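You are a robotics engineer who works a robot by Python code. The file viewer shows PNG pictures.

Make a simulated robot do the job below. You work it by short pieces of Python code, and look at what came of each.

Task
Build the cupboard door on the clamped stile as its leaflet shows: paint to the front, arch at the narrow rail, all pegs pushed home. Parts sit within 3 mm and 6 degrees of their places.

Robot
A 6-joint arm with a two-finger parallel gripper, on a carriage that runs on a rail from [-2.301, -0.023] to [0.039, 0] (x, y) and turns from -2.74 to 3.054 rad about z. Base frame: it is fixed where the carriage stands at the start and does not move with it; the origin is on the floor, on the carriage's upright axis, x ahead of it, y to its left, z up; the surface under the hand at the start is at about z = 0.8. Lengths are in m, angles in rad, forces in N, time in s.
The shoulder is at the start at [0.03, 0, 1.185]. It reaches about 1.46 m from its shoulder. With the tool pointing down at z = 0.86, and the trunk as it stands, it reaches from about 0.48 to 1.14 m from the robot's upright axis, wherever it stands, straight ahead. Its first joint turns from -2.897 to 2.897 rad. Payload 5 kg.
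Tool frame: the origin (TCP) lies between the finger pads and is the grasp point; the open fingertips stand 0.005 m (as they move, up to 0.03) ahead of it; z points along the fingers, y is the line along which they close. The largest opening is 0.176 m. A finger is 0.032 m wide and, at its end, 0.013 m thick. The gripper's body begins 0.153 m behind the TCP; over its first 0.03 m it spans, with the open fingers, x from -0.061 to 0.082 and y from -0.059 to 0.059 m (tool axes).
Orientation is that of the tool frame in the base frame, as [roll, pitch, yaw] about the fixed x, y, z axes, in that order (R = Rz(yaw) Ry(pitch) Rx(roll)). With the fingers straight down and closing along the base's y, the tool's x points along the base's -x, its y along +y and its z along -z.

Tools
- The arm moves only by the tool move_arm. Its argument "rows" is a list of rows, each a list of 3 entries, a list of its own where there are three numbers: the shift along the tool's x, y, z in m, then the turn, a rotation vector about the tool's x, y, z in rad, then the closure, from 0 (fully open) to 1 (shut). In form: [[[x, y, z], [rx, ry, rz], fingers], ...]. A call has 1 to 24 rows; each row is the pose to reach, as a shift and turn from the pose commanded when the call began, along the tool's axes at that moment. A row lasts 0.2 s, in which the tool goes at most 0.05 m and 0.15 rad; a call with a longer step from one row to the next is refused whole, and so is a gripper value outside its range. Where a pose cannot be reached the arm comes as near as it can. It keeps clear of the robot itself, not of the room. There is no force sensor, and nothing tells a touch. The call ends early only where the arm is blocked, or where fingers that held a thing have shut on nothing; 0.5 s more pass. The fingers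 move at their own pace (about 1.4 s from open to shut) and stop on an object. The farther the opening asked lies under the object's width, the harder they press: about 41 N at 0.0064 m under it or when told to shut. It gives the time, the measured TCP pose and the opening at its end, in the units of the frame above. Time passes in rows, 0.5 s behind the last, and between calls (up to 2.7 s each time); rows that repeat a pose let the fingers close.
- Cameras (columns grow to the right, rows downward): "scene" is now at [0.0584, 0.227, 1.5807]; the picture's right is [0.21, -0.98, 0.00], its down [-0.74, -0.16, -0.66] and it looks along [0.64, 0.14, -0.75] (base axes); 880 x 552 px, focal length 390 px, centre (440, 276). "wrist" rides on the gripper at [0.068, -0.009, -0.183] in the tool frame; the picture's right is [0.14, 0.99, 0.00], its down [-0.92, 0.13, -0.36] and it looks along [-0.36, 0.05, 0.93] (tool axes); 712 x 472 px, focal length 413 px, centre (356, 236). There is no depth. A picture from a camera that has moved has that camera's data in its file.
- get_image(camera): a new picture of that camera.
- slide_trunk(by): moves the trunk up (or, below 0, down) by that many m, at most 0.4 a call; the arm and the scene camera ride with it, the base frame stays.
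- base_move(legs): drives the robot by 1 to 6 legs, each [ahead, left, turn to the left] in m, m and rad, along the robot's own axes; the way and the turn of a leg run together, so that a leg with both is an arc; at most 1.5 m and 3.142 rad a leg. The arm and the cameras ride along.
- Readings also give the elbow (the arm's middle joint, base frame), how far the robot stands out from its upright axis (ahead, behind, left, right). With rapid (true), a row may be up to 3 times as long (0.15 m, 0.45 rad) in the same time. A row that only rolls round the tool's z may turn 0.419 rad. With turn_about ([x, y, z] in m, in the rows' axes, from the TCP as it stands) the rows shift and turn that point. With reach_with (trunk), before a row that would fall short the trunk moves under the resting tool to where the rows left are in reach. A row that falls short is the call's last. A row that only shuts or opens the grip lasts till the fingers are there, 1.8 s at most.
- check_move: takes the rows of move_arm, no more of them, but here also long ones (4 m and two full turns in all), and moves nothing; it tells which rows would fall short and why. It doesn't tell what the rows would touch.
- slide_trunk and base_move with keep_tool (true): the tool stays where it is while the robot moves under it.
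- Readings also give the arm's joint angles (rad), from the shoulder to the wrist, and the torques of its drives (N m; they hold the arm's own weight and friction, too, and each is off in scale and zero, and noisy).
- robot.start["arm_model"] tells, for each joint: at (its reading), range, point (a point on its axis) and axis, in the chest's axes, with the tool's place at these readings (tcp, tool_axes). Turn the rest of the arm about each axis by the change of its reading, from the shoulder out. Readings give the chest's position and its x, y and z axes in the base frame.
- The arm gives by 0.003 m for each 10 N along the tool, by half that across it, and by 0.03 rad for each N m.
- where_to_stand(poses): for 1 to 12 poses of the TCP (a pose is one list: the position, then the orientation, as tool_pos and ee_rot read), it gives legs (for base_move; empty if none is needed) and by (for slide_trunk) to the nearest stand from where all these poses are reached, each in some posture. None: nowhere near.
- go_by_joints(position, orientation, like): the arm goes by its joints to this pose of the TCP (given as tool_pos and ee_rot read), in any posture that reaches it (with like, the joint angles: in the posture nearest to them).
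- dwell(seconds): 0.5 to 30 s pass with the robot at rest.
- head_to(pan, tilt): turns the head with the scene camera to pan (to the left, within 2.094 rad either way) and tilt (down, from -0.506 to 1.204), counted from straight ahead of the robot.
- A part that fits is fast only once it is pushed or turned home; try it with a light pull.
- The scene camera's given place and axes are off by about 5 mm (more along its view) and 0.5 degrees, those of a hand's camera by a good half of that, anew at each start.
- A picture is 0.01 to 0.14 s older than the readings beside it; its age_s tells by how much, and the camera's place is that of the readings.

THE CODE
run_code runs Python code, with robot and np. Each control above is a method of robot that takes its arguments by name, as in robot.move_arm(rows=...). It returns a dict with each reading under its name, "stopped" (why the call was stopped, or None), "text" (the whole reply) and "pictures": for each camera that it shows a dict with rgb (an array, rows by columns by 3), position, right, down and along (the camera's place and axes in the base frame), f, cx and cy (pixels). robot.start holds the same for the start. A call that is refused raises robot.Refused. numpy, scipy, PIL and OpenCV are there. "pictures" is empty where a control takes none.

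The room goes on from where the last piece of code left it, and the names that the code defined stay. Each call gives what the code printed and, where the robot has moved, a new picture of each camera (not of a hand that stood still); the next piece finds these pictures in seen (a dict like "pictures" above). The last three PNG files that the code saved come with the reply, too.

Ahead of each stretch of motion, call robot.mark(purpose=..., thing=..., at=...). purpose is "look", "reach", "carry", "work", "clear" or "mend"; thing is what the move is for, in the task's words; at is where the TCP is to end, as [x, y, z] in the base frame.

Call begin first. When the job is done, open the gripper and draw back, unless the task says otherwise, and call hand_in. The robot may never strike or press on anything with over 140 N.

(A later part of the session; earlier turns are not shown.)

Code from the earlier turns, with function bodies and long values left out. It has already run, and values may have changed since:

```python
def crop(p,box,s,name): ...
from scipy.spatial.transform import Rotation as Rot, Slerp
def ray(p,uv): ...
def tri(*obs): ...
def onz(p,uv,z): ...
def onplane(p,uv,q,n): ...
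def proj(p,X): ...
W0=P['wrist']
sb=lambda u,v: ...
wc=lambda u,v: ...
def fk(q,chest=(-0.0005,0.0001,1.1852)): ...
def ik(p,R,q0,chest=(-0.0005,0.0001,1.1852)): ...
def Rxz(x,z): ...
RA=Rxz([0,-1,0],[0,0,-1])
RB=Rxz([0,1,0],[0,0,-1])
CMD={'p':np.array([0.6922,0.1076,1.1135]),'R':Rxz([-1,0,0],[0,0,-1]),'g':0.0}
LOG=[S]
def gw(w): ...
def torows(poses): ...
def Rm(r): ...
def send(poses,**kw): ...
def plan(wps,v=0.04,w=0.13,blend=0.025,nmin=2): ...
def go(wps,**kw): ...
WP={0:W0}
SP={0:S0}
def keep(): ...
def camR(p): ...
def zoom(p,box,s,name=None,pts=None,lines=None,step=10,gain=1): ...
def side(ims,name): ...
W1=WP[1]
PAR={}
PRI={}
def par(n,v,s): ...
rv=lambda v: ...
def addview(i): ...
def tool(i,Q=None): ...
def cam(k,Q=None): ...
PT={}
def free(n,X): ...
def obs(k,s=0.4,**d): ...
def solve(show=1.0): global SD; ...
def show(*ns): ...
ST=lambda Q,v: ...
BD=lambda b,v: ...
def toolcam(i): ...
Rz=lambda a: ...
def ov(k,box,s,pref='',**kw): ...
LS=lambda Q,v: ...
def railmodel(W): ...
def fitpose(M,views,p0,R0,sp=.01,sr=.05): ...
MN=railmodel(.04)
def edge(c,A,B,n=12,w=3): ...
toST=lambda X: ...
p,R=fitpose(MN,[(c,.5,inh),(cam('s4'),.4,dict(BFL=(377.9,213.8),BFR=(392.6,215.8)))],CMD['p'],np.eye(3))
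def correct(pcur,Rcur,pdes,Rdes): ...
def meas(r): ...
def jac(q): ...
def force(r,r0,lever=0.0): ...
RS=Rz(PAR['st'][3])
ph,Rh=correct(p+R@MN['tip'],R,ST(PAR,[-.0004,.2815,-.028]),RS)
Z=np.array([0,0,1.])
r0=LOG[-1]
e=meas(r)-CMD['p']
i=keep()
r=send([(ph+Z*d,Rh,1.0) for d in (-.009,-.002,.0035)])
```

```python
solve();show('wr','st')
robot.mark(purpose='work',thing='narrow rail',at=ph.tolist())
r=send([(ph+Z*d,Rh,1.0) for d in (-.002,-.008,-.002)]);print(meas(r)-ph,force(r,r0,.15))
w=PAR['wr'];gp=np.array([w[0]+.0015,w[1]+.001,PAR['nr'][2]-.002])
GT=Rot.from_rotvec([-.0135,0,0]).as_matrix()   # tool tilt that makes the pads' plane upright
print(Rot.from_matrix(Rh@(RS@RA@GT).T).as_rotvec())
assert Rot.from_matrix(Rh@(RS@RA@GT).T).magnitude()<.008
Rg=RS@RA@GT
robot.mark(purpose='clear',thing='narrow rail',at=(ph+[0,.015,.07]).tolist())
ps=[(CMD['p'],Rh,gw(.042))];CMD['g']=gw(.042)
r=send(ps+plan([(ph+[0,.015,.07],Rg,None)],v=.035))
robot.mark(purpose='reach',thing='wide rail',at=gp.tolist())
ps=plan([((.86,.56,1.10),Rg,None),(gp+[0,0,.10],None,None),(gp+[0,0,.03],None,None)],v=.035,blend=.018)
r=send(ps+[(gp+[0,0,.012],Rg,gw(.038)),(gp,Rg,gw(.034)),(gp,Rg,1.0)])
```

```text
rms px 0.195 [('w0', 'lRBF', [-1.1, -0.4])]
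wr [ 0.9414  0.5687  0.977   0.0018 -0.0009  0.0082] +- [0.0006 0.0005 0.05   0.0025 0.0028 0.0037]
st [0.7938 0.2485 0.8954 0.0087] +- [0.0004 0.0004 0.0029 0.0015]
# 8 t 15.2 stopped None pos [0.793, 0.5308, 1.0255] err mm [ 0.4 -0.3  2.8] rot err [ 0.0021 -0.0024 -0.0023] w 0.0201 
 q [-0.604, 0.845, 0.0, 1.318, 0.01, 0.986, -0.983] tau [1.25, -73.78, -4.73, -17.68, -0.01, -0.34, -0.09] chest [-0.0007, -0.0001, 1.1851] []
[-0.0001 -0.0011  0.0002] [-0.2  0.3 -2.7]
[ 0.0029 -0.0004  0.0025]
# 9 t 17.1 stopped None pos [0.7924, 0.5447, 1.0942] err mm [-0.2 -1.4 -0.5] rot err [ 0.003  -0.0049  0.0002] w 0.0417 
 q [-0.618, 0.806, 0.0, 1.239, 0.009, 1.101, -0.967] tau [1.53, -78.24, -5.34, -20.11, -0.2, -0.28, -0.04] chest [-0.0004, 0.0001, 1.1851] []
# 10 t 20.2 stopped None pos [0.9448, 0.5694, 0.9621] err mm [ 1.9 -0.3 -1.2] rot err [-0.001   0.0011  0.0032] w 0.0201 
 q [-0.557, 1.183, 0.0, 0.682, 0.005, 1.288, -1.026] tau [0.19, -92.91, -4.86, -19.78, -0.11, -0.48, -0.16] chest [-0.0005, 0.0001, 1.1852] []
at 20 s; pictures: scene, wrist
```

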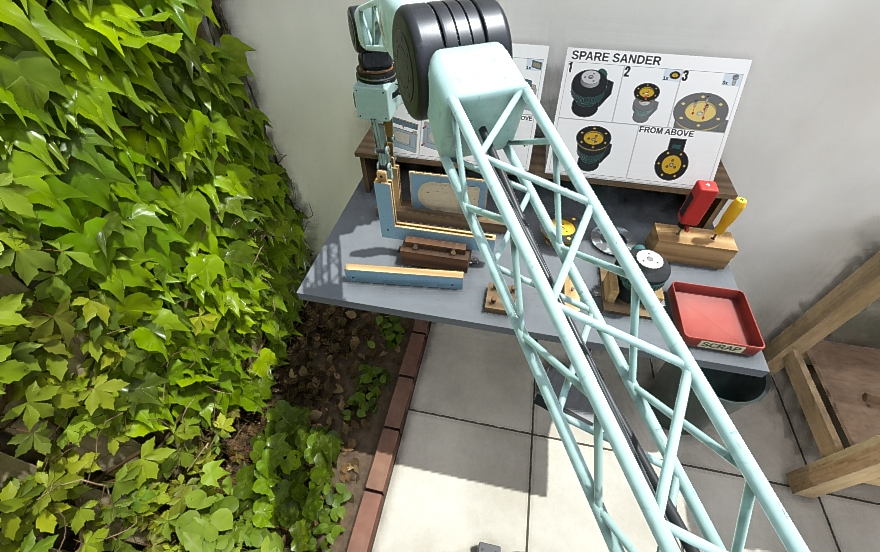

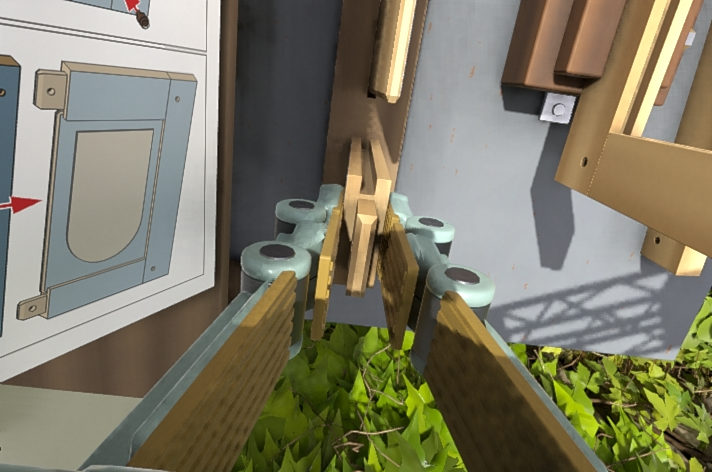

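```python
i=keep();addview(i)
PT['hLb']=lambda Q:ST(Q,[Q['dim'][1]/2,Q['dim'][0]-Q['hole'][1],-Q['hole'][2]])
side([ov('w10',(325,125,405,305),6,'w'),ov('w10',(360,60,415,115),10)],'a.png')
side([ov('w10',(545,110,712,285),6)],'b.png')
side([zoom(W1,(205,175,265,240),10),zoom(W0,(455,340,515,435),10)],'c.png')
```

```text
10 read [0.9448 0.5694 0.9621] fk [0.9437 0.5712 0.963 ] cam [0.9435 0.5688 0.9618] rots [array([0.0012, 0.0015, 0.0014]), array([ 0.0005, -0.001 ,  0.0004]), array([-0.0009, -0.0002, -0.0009])]
w10 {'wTFR': [395.9, 182.7], 'wBFR': [377.9, 141.7], 'wTBR': [351.1, 176.5], 'wBBR': [350.8, 137.8], 'wTFL': [376.4, 291.8], 'wBFL': [366.7, 212.7], 'wTBL': [335.8, 286.9], 'wBBL': [341.2, 209.3]}
w10 {}
w10 {'sLTF': [615.0, 203.0], 'sLBF': [579.2, 186.1], 'mLF': [610.5, 189.6], 'sLTB': [584.6, 198.8], 'sLBB': [552.7, 182.4], 'mLB': [598.1, 187.8], 'hL': [611.7, 169.5], 'lLTF': [698.9, 277.8], 'lLBF': [661.2, 256.2], 'lLTB': [674.7, 277.2], 'lLBB': [639.6, 255.7], 'hLb': [582.0, 165.3]}
at 20 s; pictures: a.png, b.png, c.png
```

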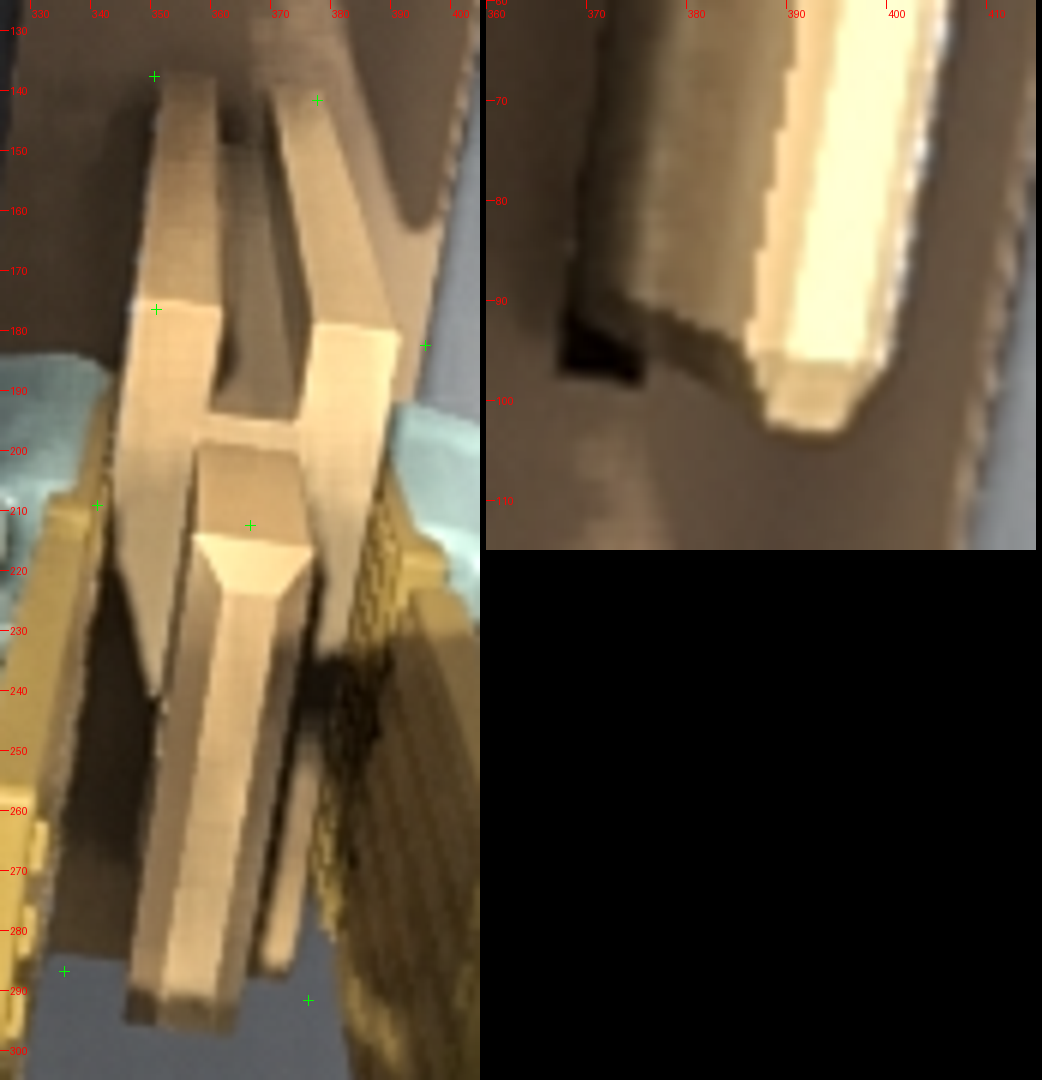

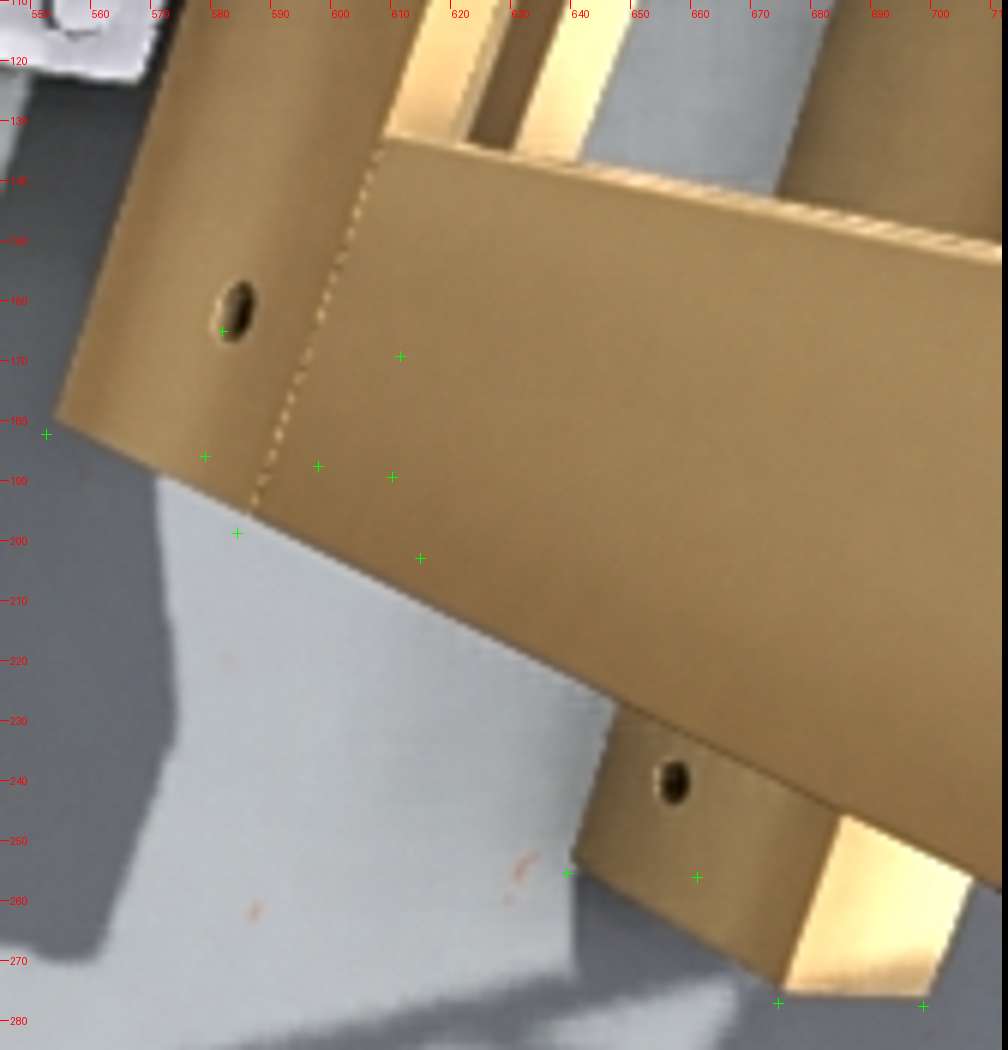

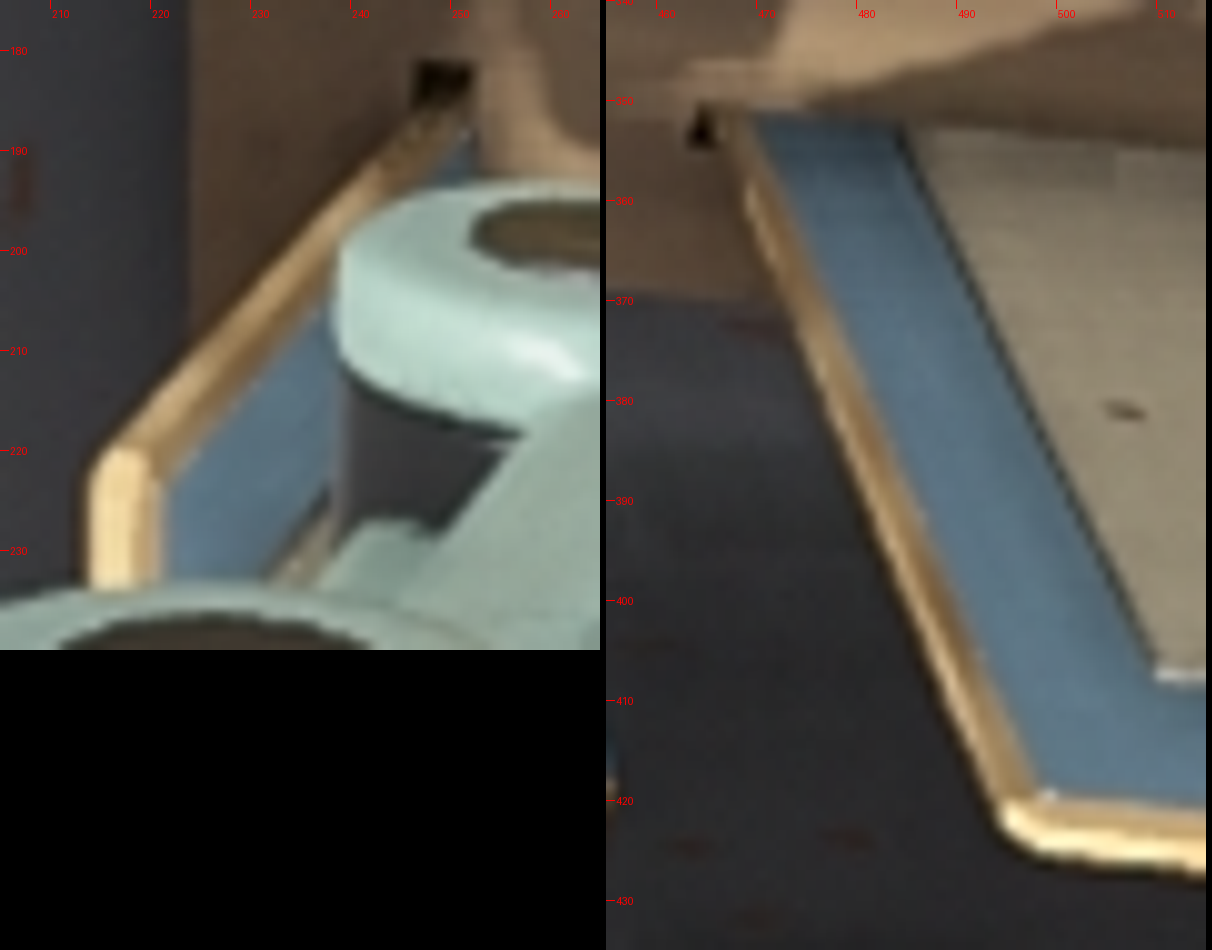

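```python
def loosen():
    for n in PRI:
        if n[0]=='v': PRI[n]=(PRI[n][0],np.array([.0005]*3+[.0013]*3))
loosen()
obs('w10',sLTB=(586.3,196.0),sLBB=(553.9,179.6),hLb=(583.9,161.9),lLBB=(640.2,253.3),lLTB=(675.3,275.4),lLTF=(699.7,276.0),pTL=(400.4,96.2))
obs('w0',pTR=(498.4,419.3),pBR=(469.2,351.2));obs('w1',pTR=(221.6,224.0),pBR=(252.4,188.5))
obs('w4',pTL=(150.7,113.6),pBL=(207.6,103.3));obs('w6',pTL=(124.0,121.0),pBL=(193.7,107.0))
solve();show('he','st','dim','hole','ls','v10','p_pTL','p_pTR','p_pBL','p_pBR','wr','nr')
MW=railmodel(.056)
inw=dict(TBR=(346.9,174.2),TFR=(391.9,180.3),TFL=(373.5,288.3),TBL=(332.8,283.7),BBR=(352.0,137.0),BFR=(378.6,140.3),cBR=(357.0,213.6),cFR=(377.4,216.4),tBR=(362.1,223.2),tFR=(371.0,224.4),tFL=(360.8,291.7),tBL=(351.9,290.6))
p,R=fitpose(MW,[(cam('w10'),.5,inw)],CMD['p'],np.eye(3))
tp,tR=tool(10);print(p,Rot.from_matrix(R).as_rotvec(),'in hand',tR.T@(p-tp),tR.T@(p+R@MW['tip']-tp),Rot.from_matrix(RA@tR.T@R).as_rotvec())
print('right mortise inner end',toST(onz(cam('w3'),(551.6,312.5),PAR['st'][2])),toST(onz(cam('w3'),(558.7,318.4),PAR['st'][2])),toST(onz(cam('w1'),(386,220),PAR['st'][2]-.008)))
RS=Rz(PAR['st'][3]);Rd=RS@Rz(np.pi);Rh=Rd@R.T@tR;ph=ST(PAR,[0,.0272,-.028])-Rh@tR.T@(p+R@MW['tip']-tp);print(ph,Rot.from_matrix(Rh@RB.T).as_rotvec())
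```

```text
rms px 0.188 []
he [ 0.0012 -0.0018 -0.001   0.0027  0.0051 -0.0017] +- [0.0008 0.0009 0.0028 0.0018 0.0012 0.0016]
st [0.7937 0.2484 0.8963 0.009 ] +- [0.0005 0.0005 0.0029 0.0015]
dim [0.3    0.0202 0.0441 0.008  0.0082] +- [0.0003 0.0001 0.0003 0.0001 0.0002]
hole [0.0266 0.019  0.0148] +- [0.0003 0.0003 0.0004]
ls [0.6975 0.3123 0.8457 0.114 ] +- [0.0006 0.0005 0.003  0.0017]
v10 [ 0.0001  0.0009  0.0002  0.001   0.0004 -0.0007] +- [0.0004 0.0004 0.0004 0.0013 0.0011 0.0011]
p_pTL [0.9354 0.5057 0.9578] +- [0.0007 0.0007 0.003 ]
p_pTR [0.9375 0.2936 0.9562] +- [0.0008 0.0008 0.0031]
p_pBL [0.9386 0.5065 0.8348] +- [0.0074 0.0026 0.0216]
p_pBR [0.9402 0.2945 0.835 ] +- [0.0009 0.001  0.0035]
wr [ 0.941   0.5684  0.977   0.0015 -0.001   0.0087] +- [0.0007 0.0007 0.05   0.0027 0.003  0.0039]
nr [ 0.9437  0.2238  0.9658 -0.0005 -0.0027  0.0087] +- [0.0007 0.0006 0.003  0.0021 0.0025 0.0041]
res [ 2.1  1.1 -2.3  0.4 -1.2 -2.7  2.6 -3.   0.3 -0.  -0.6  0.6  2.  -0.2
 -1.7 -1.   1.4 -1.8 -1.  -2.2 -2.5  4.1  0.8  4.5] sd [0.0001 0.0002 0.0006 0.0019 0.0018 0.0032]
[0.9427 0.5709 0.9584] [-0.003   0.0185  0.0146] in hand [-0.0006  0.0012  0.004 ] [-0.0013  0.002   0.162 ] [-0.0017  0.005   0.0049]
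right mortise inner end [0.002  0.0407 0.    ] [-0.0044  0.0447  0.    ] [-0.0002  0.0451 -0.008 ]
[0.7922 0.2772 1.0303] [-0.0017  0.005   0.0041]
at 20 s; pictures: none, as the robot has not moved
```

```python
def railmodel(W,cl=.0004,ch=.0023,zc=.0243,zt=.028):
    M={}
    for e,y in (('R',-W/2),('L',W/2)):
        for f_,x in (('F',-.01),('B',.01)):
            M['T'+f_+e]=np.array([x,y,0]);M['B'+f_+e]=np.array([x,y,-.13])
            ty=y+.01+cl if e=='R' else y-.008-cl
            M['c'+f_+e]=np.array([x*.4,ty,zc]);M['t'+f_+e]=np.array([x*.17,ty-np.sign(y)*ch,zt])
    M['tip']=np.array([0,.001,-.158]);M['top']=np.array([0,.001,0])
    return M
for W,cl in ((.055,0.0),(.055,.0004),(.054,0)):
    p,R=fitpose(railmodel(W,cl),[(cam('w10'),.5,inw)],CMD['p'],np.eye(3));print(W,cl,p,Rot.from_matrix(R).as_rotvec(),tR.T@(p+R@MW['tip']-tp))
show('rd')
```

```text
res [ 1.5  1.1 -1.7  0.5 -0.5 -3.2  2.1 -3.7  0.   0.2 -0.4  0.8  1.2 -0.3
 -0.9 -0.8  0.7 -1.6 -0.4 -1.9 -1.9  4.3  0.3  4.5] sd [0.0001 0.0002 0.0006 0.0018 0.0018 0.0032]
0.055 0.0 [0.9429 0.5699 0.961 ] [-0.0007  0.0191  0.0145] [-0.0006  0.002   0.1594]
res [ 1.4 -0.2 -1.2 -0.7 -0.4 -2.5  1.7 -3.1 -0.1  0.4 -0.3  1.1  1.   0.4
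 -0.9 -0.1  0.6 -0.8 -0.4 -1.  -1.6  3.1  0.4  3.3] sd [0.0001 0.0002 0.0006 0.0018 0.0018 0.0032]
0.055 0.0004 [0.943  0.5693 0.9623] [0.0031 0.0194 0.0142] [-0.0006  0.0019  0.158 ]
res [ 0.8  0.3 -0.9 -0.   0.2 -3.3  1.3 -4.  -0.3  0.5 -0.2  1.2  0.8  0.
 -0.6 -0.4  0.5 -1.  -0.3 -1.2 -1.6  3.8  0.2  4. ] sd [0.0001 0.0002 0.0005 0.0018 0.0018 0.0032]
0.054 0 [0.9432 0.5685 0.9643] [0.0037 0.0198 0.0141] [0.0001 0.0018 0.156 ]
rd [0.0401 0.0554 0.1293] +- [0.0002 0.0002 0.0006]
at 20 s; pictures: none, as the robot has not moved
```

```python
inw.update(tFL=(360.0,297.0),tBL=(351.2,296.0))
MW=railmodel(.055,.0003)
p,R=fitpose(MW,[(cam('w10'),.5,inw)],CMD['p'],np.eye(3));print(p,Rot.from_matrix(R).as_rotvec(),tR.T@(p+R@MW['tip']-tp))
assert abs(p[2]-.9658)<.0025
Rd=RS@Rz(np.pi);Rh=Rd@R.T@tR;ph=ST(PAR,[0,.0265,-.028])-Rh@tR.T@(p+R@MW['tip']-tp);print(ph,Rot.from_matrix(Rh@RB.T).as_rotvec())
robot.mark(purpose='carry',thing='wide rail',at=ph.tolist())
p0=CMD['p'].copy();Rg=CMD['R']
def chain(ps,wps,**kw):
    sv=dict(CMD)
    if ps: CMD['p'],CMD['R'],CMD['g']=ps[-1]
    out=ps+plan(wps,**kw);CMD.update(sv);return out
def sendall(ps):
    while ps:
        k=len(ps) if len(ps)<=24 else (len(ps)+1)//2 if len(ps)<=48 else 24
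        r=send(ps[:k]);ps=ps[k:]
        if r['stopped']: break
    return r
r=send([(p0+[0,0,d],Rg,1.0) for d in (.006,.018,.036,.06)])
pos=[q[0] for q in plan([((.905,.565,1.075),None,None),((.872,.50,1.12),None,None),((.85,.36,1.12),None,None),(ph+[0,0,.075],None,None),(ph+[0,0,.037],None,None)],v=.0205,blend=.025)]
n=len(pos);print(n)
pos=np.array(pos);pos=np.stack([np.interp(np.linspace(0,n-1,24),np.arange(n),pos[:,k]) for k in range(3)],1)
sl=Slerp([0,.5,1],Rot.from_matrix([Rg,Rxz([-1,0,0],[0,0,-1]),Rh]))
sp=np.r_[.6,np.ones(20),.8,.4,0];ts=np.minimum(np.cumsum(sp)/sp.sum(),1)
r=send([(pos[k],sl(ts[k]).as_matrix(),1.0) for k in range(24)])
```

```text
res [ 0.3 -1.  -0.1 -1.1 -0.1  2.   0.1  1.2 -0.3 -0.6  0.2  0.2  0.3  1.2
 -0.4  0.8  0.2  0.4 -0.3  0.2 -0.6 -1.7  0.8 -1.7] sd [0.0001 0.0002 0.0005 0.0018 0.0018 0.0031]
[0.9434 0.5682 0.9667] [0.0045 0.0203 0.0143] [0.0002 0.0018 0.1536]
[0.7927 0.2738 1.0219] [0.0058 0.0068 0.0044]
# 11 t 21.5 stopped None pos [0.945, 0.5688, 1.0234] err mm [ 2.1 -0.9  0.1] rot err [-0.001  -0.0009  0.0012] w 0.0201 
 q [-0.555, 1.15, 0.0, 0.628, 0.005, 1.374, -1.028] tau [0.46, -94.94, -4.54, -21.75, -0.12, -0.47, -0.13] chest [-0.0003, 0.0002, 1.1852] []
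23
# 12 t 26.8 stopped None pos [0.7928, 0.273, 1.0589] err mm [ 0.1 -0.8 -0. ] rot err [ 0.0002  0.0028 -0.0001] w 0.0201 
 q [-0.34, 0.656, 0.0, 1.644, 0.012, 0.848, 1.899] tau [0.2, -67.0, -4.26, -17.53, -0.21, -0.25, -0.2] chest [-0.0005, -0.0, 1.1852] []
at 27 s; pictures: scene, wrist
```

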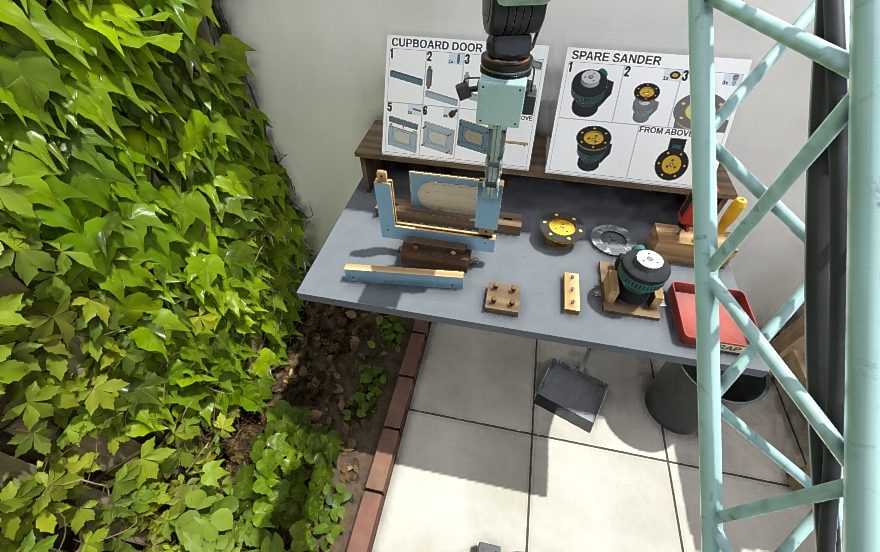

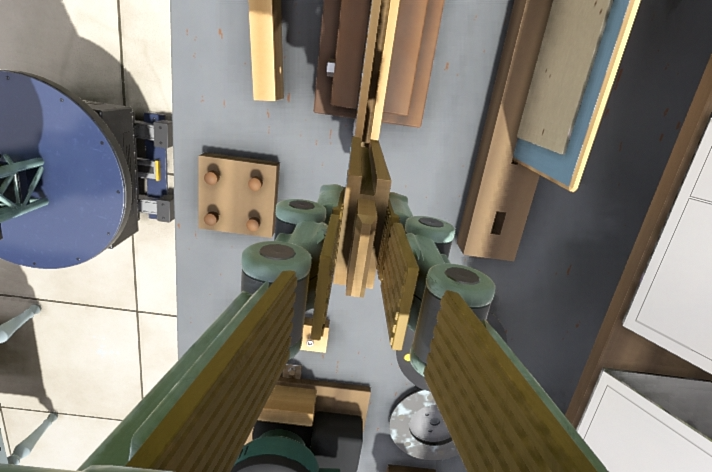

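```python
i=keep();addview(i);loosen()
side([ov('w12',(325,105,405,305),6,'s',gain=1.4),ov('s12',(465,190,515,260),14)],'a.png')
side([ov('w12',(190,85,300,245),7)],'b.png')
side([ov('w12',(445,140,600,275),7)],'c.png')
```

```text
12 read [0.7928 0.273  1.0589] fk [0.7927 0.2733 1.0598] cam [0.7919 0.2743 1.059 ] rots [array([ 0.0004, -0.0005, -0.0003]), array([ 0.0008, -0.0013, -0.0007]), array([-0.0006,  0.0009,  0.0005])]
w12 {'sRTF': [345.3, 195.5], 'sRBF': [346.9, 183.7], 'sRTB': [368.3, 198.5], 'sRBB': [367.5, 186.4]}
s12 {'sRTF': [495.1, 240.3], 'sRBF': [493.4, 252.7], 'mRF': [492.2, 238.2], 'sRTB': [496.0, 234.9], 'sRBB': [494.3, 247.3], 'mRB': [492.6, 236.1], 'hR': [484.1, 243.1], 'nBFR': [515.0, 221.9], 'nBFL': [500.9, 220.1], 'nBBL': [501.6, 215.6], 'nspot': [506.4, 212.7], 'hRb': [485.1, 237.7], 'pBR': [483.6, 216.7]}
w12 {'kFR': [197.8, 229.1], 'gFR': [209.5, 220.7], 'kBR': [271.0, 238.4], 'gBR': [251.6, 226.1], 'kFL': [197.7, 156.2], 'gFL': [210.1, 179.5], 'kBL': [275.7, 166.6], 'gBL': [253.8, 185.4], 'lRTF': [252.7, 100.9], 'lRBF': [263.2, 99.0], 'lRTB': [274.6, 101.5], 'lRBB': [283.0, 99.6]}
w12 {'nBFR': [482.9, 241.7], 'nBBR': [501.6, 244.1], 'nTFL': [545.1, 255.2], 'nBFL': [492.3, 205.4], 'nTBL': [572.0, 258.7], 'nBBL': [511.7, 208.0], 'rRTF': [462.0, 255.3], 'nspot': [498.1, 225.9], 'rRBF': [455.6, 243.6], 'rRTB': [512.9, 261.5], 'pBR': [511.6, 156.7], 'pTR': [566.4, 186.6]}
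at 27 s; pictures: a.png, b.png, c.png
```

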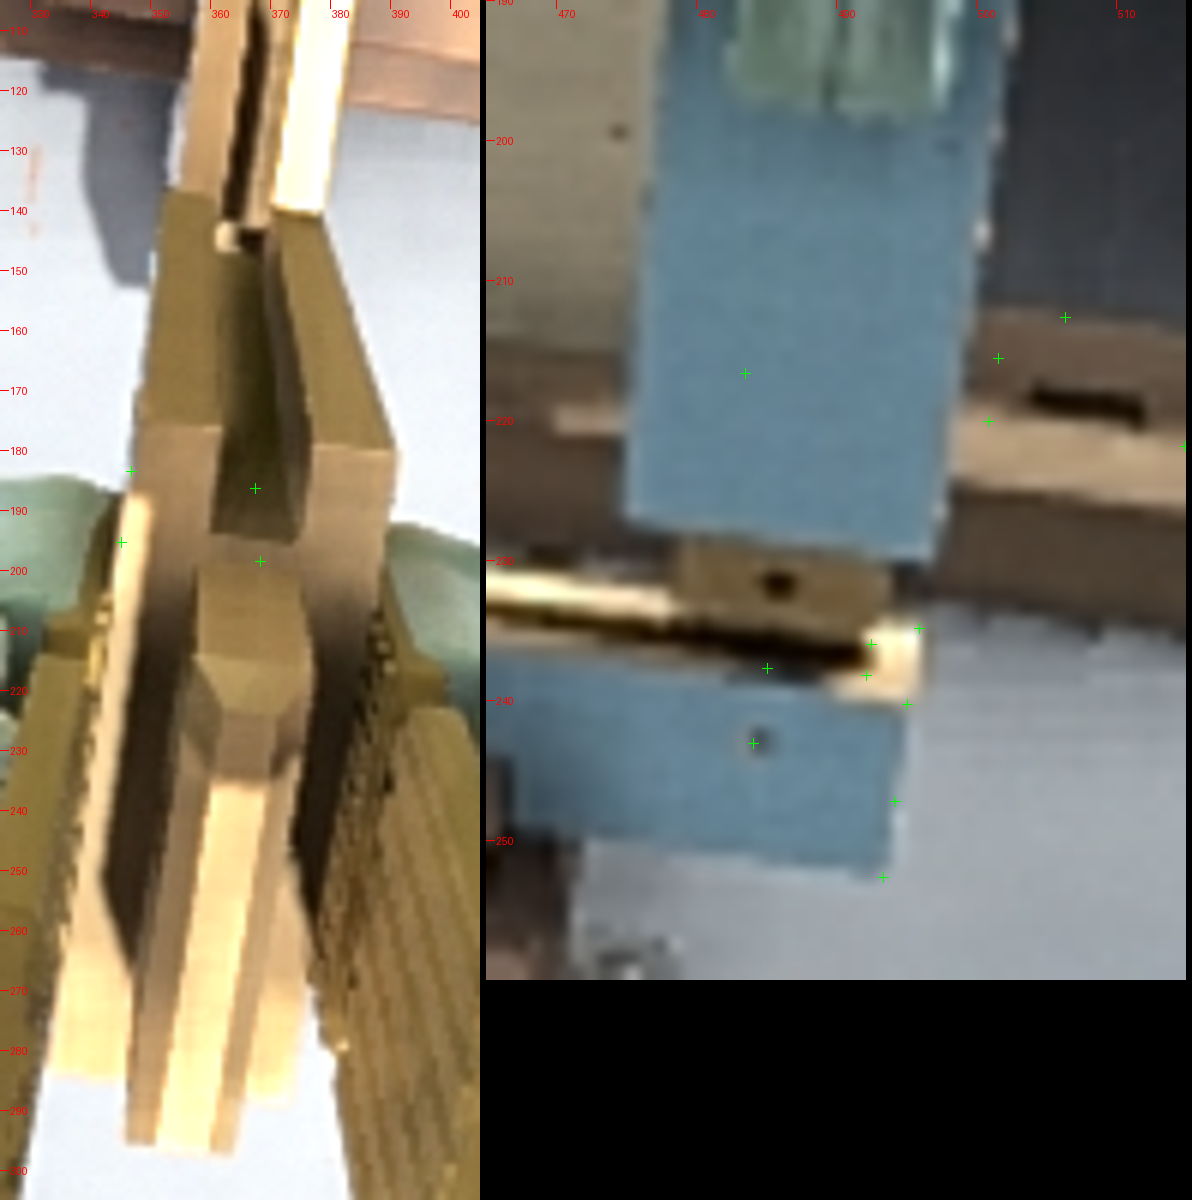

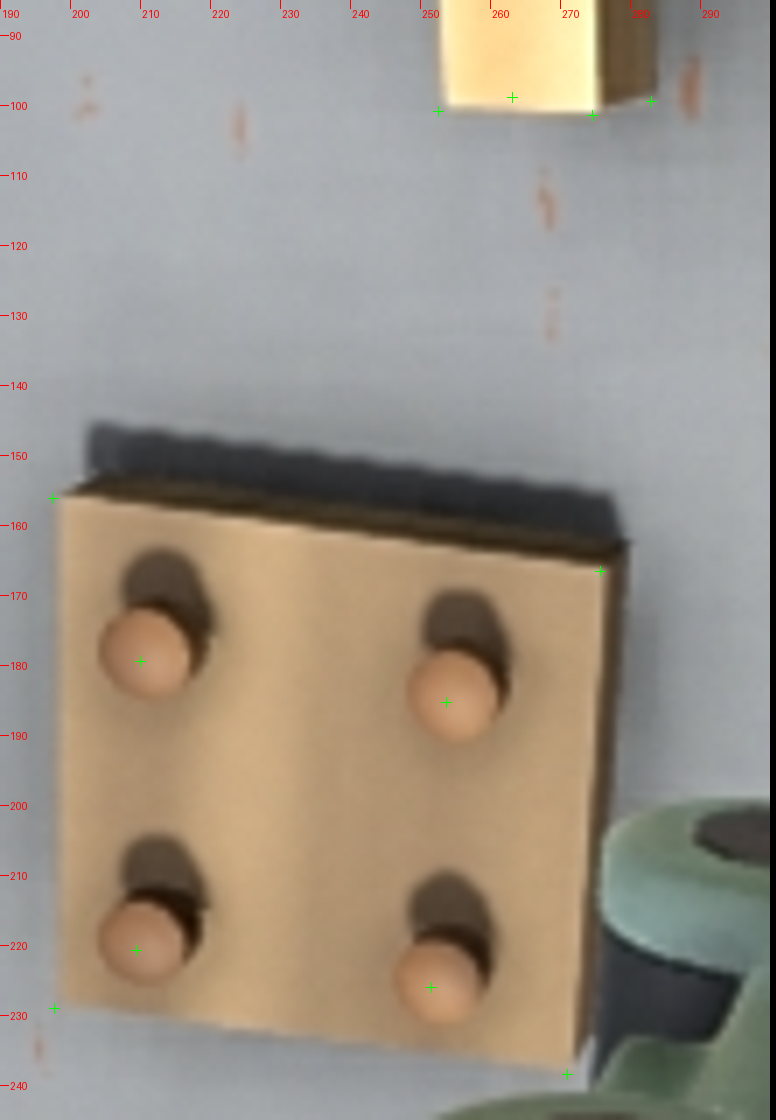

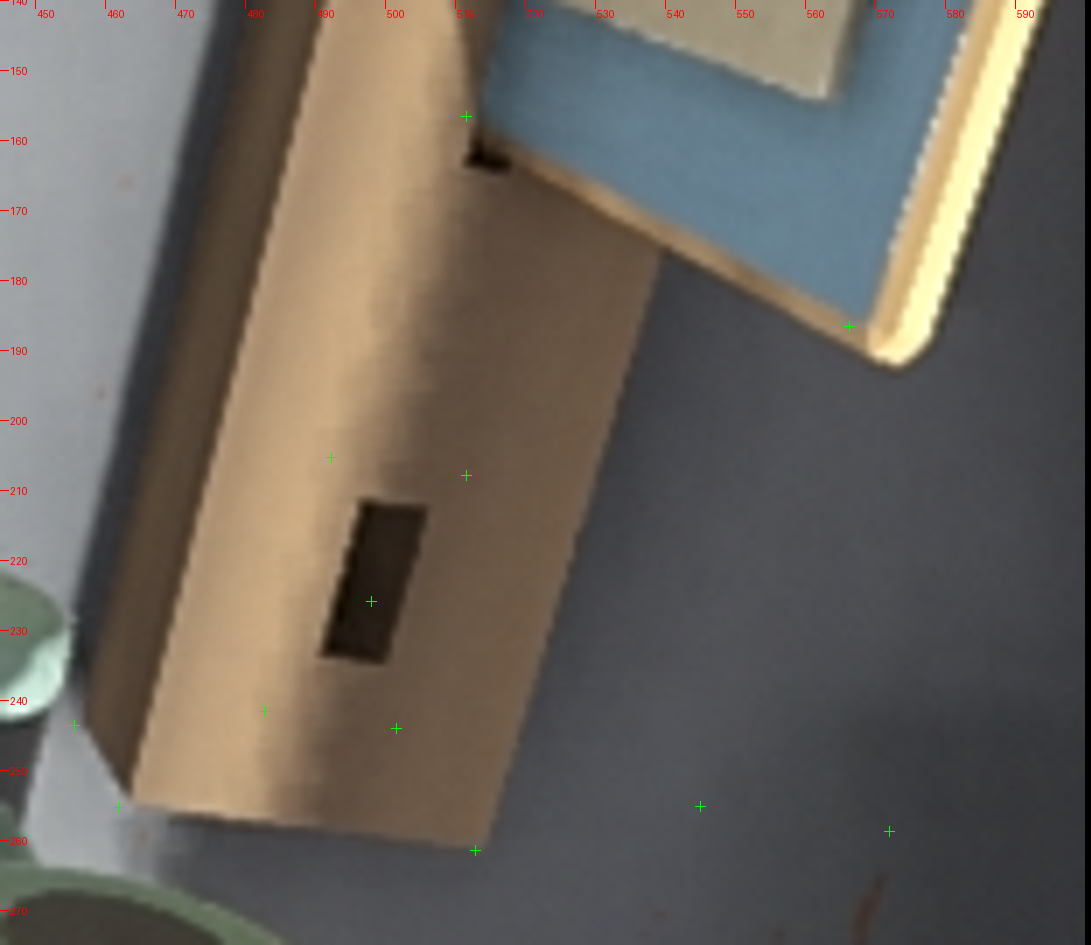

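```python
obs('w12',kFR=(198.0,228.3),kBR=(271.8,237.7),kFL=(198.1,155.5),kBL=(276.7,165.7),gFR=(210.0,219.4),gBR=(252.6,225.2),gFL=(210.6,178.2),gBL=(254.6,184.4),lRTF=(253.4,100.3),lRTB=(275.4,101.1),lRBB=(283.8,99.1),rRTF=(463.7,254.9),rRBF=(456.8,243.2),rRTB=(514.3,261.3),pBR=(513.2,157.0),pTR=(568.3,186.5))
solve();show('he','st','dim','hole','v12')
c=cam('w12');off=[]
for x in (-.01,.01):
    e=edge(c,ST(PAR,[x,.07,0]),ST(PAR,[x,.15,0]),8,2);d=np.array([toST(onz(c,u,PAR['st'][2]))[0] for u in e]);print(x,d);off.append(np.median(d))
p,R=fitpose(MW,[(c,.5,inw),(cam('s12'),.4,dict(BBR=(474.8,227.2),BBL=(496.8,229.9)))],CMD['p'],Rz(np.pi))
print('top',toST(p+R@MW['top']),'tip',toST(p+R@MW['tip']),Rot.from_matrix(R@Rz(np.pi)).as_rotvec())
RS=Rz(PAR['st'][3]);old=ph
ph,Rh=correct(p+R@MW['tip'],R,ST(PAR,[np.mean(off),.0265,-.028]),RS@Rz(np.pi));print(ph,ph-old)
assert np.linalg.norm(ph-old)<.003
r0=LOG[-1]
r=send([(ph+Z*d,Rh,1.0) for d in (.034,.030,.026,.022,.018)]);e=meas(r)-CMD['p'];print(e,force(r,r0,.15))
if e[2]<.003:
    robot.mark(purpose='work',thing='wide rail',at=ph.tolist())
    r=send([(ph+Z*d,Rh,1.0) for d in (.012,.006,.001,-.003,-.008,-.003)]);print(meas(r)-ph,force(r,r0,.15))
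```

```text
rms px 0.191 [('w0', 'lRBF', [-1.1, -0.4])]
he [ 0.001  -0.0023 -0.0011  0.0024  0.0045 -0.0025] +- [0.0006 0.0006 0.0029 0.0013 0.0011 0.0014]
st [0.7941 0.2487 0.8964 0.0095] +- [0.0003 0.0003 0.0029 0.0014]
dim [0.3001 0.0202 0.0441 0.008  0.0082] +- [0.0003 0.0001 0.0003 0.0001 0.0002]
hole [0.0266 0.019  0.0148] +- [0.0003 0.0003 0.0004]
v12 [-0.0001 -0.0002 -0.0004 -0.0004  0.0005  0.0003] +- [0.0005 0.0005 0.0004 0.0012 0.0012 0.0009]
-0.01 [-0.0102 -0.0102 -0.0101 -0.0101 -0.0101 -0.0102 -0.0101 -0.0087]
0.01 [0.0102 0.0103 0.0102 0.0103 0.0103 0.0102 0.0103 0.0102]
res [ 0.3 -0.8 -0.2 -1.  -0.2  1.9  0.2  1.1 -0.4 -0.5  0.1  0.3  0.4  1.2
 -0.5  0.8  0.2  0.4 -0.3  0.3 -0.6 -1.9  0.8 -1.8 -0.6 -0.7  0.5 -0.1] sd [0.0001 0.0002 0.0005 0.0017 0.0017 0.0031]
top [-0.0013  0.0256  0.1666] tip [-0.0019  0.0255  0.0086] [-0.0011  0.0037  0.0102]
[0.7941 0.2747 1.0224] [0.0013 0.0009 0.0004]
# 13 t 28.2 stopped None pos [0.7946, 0.2749, 1.0473] err mm [0.5 0.2 6.9] rot err [ 0.     -0.0025  0.0016] w 0.0201 
 q [-0.342, 0.668, 0.0, 1.651, 0.009, 0.822, 1.902] tau [0.33, -51.32, -5.42, -9.95, 0.56, -0.95, -0.35] chest [-0.0009, 0.0003, 1.1847] []
[0.0006 0.0005 0.0067] [  0.6   2.  -20.6]
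at 28 s; pictures: scene, wrist
```

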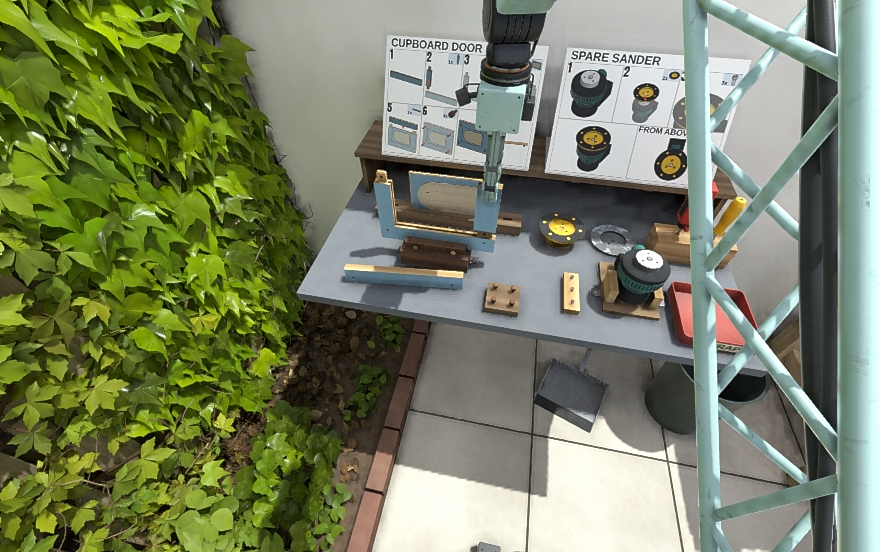

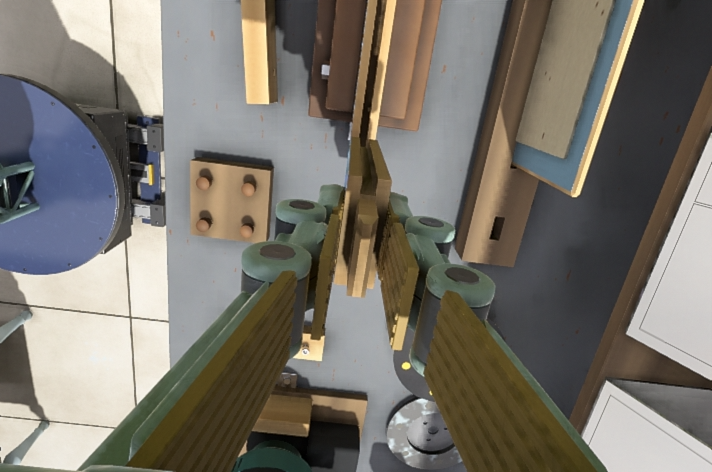

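```python
i=keep();addview(i);loosen()
side([ov('w13',(325,105,405,305),6,'s',gain=1.4),ov('s13',(465,190,515,260),14)],'a.png')
side([ov('w13',(180,85,290,250),7)],'b.png')
side([ov('w13',(445,145,600,280),7)],'c.png')
```

```text
13 read [0.7946 0.2749 1.0473] fk [0.7946 0.2753 1.0469] cam [0.7933 0.2764 1.0487] rots [array([ 0.0005, -0.0008, -0.0005]), array([-0.    ,  0.0001, -0.0011]), array([-0.0003,  0.0004,  0.0008])]
w13 {'sRTF': [341.9, 200.4], 'sRBF': [343.5, 187.7], 'sRTB': [365.7, 203.5], 'sRBB': [364.7, 190.5]}
s13 {'sRTF': [495.0, 240.4], 'sRBF': [493.3, 252.8], 'mRF': [492.1, 238.3], 'sRTB': [495.9, 235.0], 'sRBB': [494.2, 247.4], 'mRB': [492.5, 236.2], 'hR': [484.0, 243.2], 'nBFR': [514.9, 222.1], 'nBFL': [500.8, 220.2], 'nBBL': [501.5, 215.7], 'nspot': [506.3, 212.8], 'hRb': [485.0, 237.8], 'pBR': [483.7, 216.6]}
w13 {'kFR': [190.3, 233.9], 'gFR': [202.2, 225.3], 'kBR': [265.8, 243.3], 'gBR': [245.7, 230.9], 'kFL': [189.8, 159.2], 'gFL': [202.6, 183.1], 'kBL': [270.4, 169.9], 'gBL': [247.7, 189.2], 'lRTF': [246.2, 102.9], 'lRBF': [257.3, 100.7], 'lRTB': [268.9, 103.6], 'lRBB': [277.7, 101.3]}
w13 {'nBFR': [482.5, 246.4], 'nBBR': [501.6, 248.9], 'nTFL': [548.1, 262.9], 'nBFL': [492.2, 209.6], 'nTBL': [575.8, 266.5], 'nBBL': [511.9, 212.2], 'rRTF': [461.3, 260.4], 'nspot': [498.3, 230.9], 'rRBF': [454.5, 248.1], 'rRTB': [513.1, 266.7], 'pBR': [512.0, 160.7], 'pTR': [570.1, 192.7]}
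at 28 s; pictures: a.png, b.png, c.png
```

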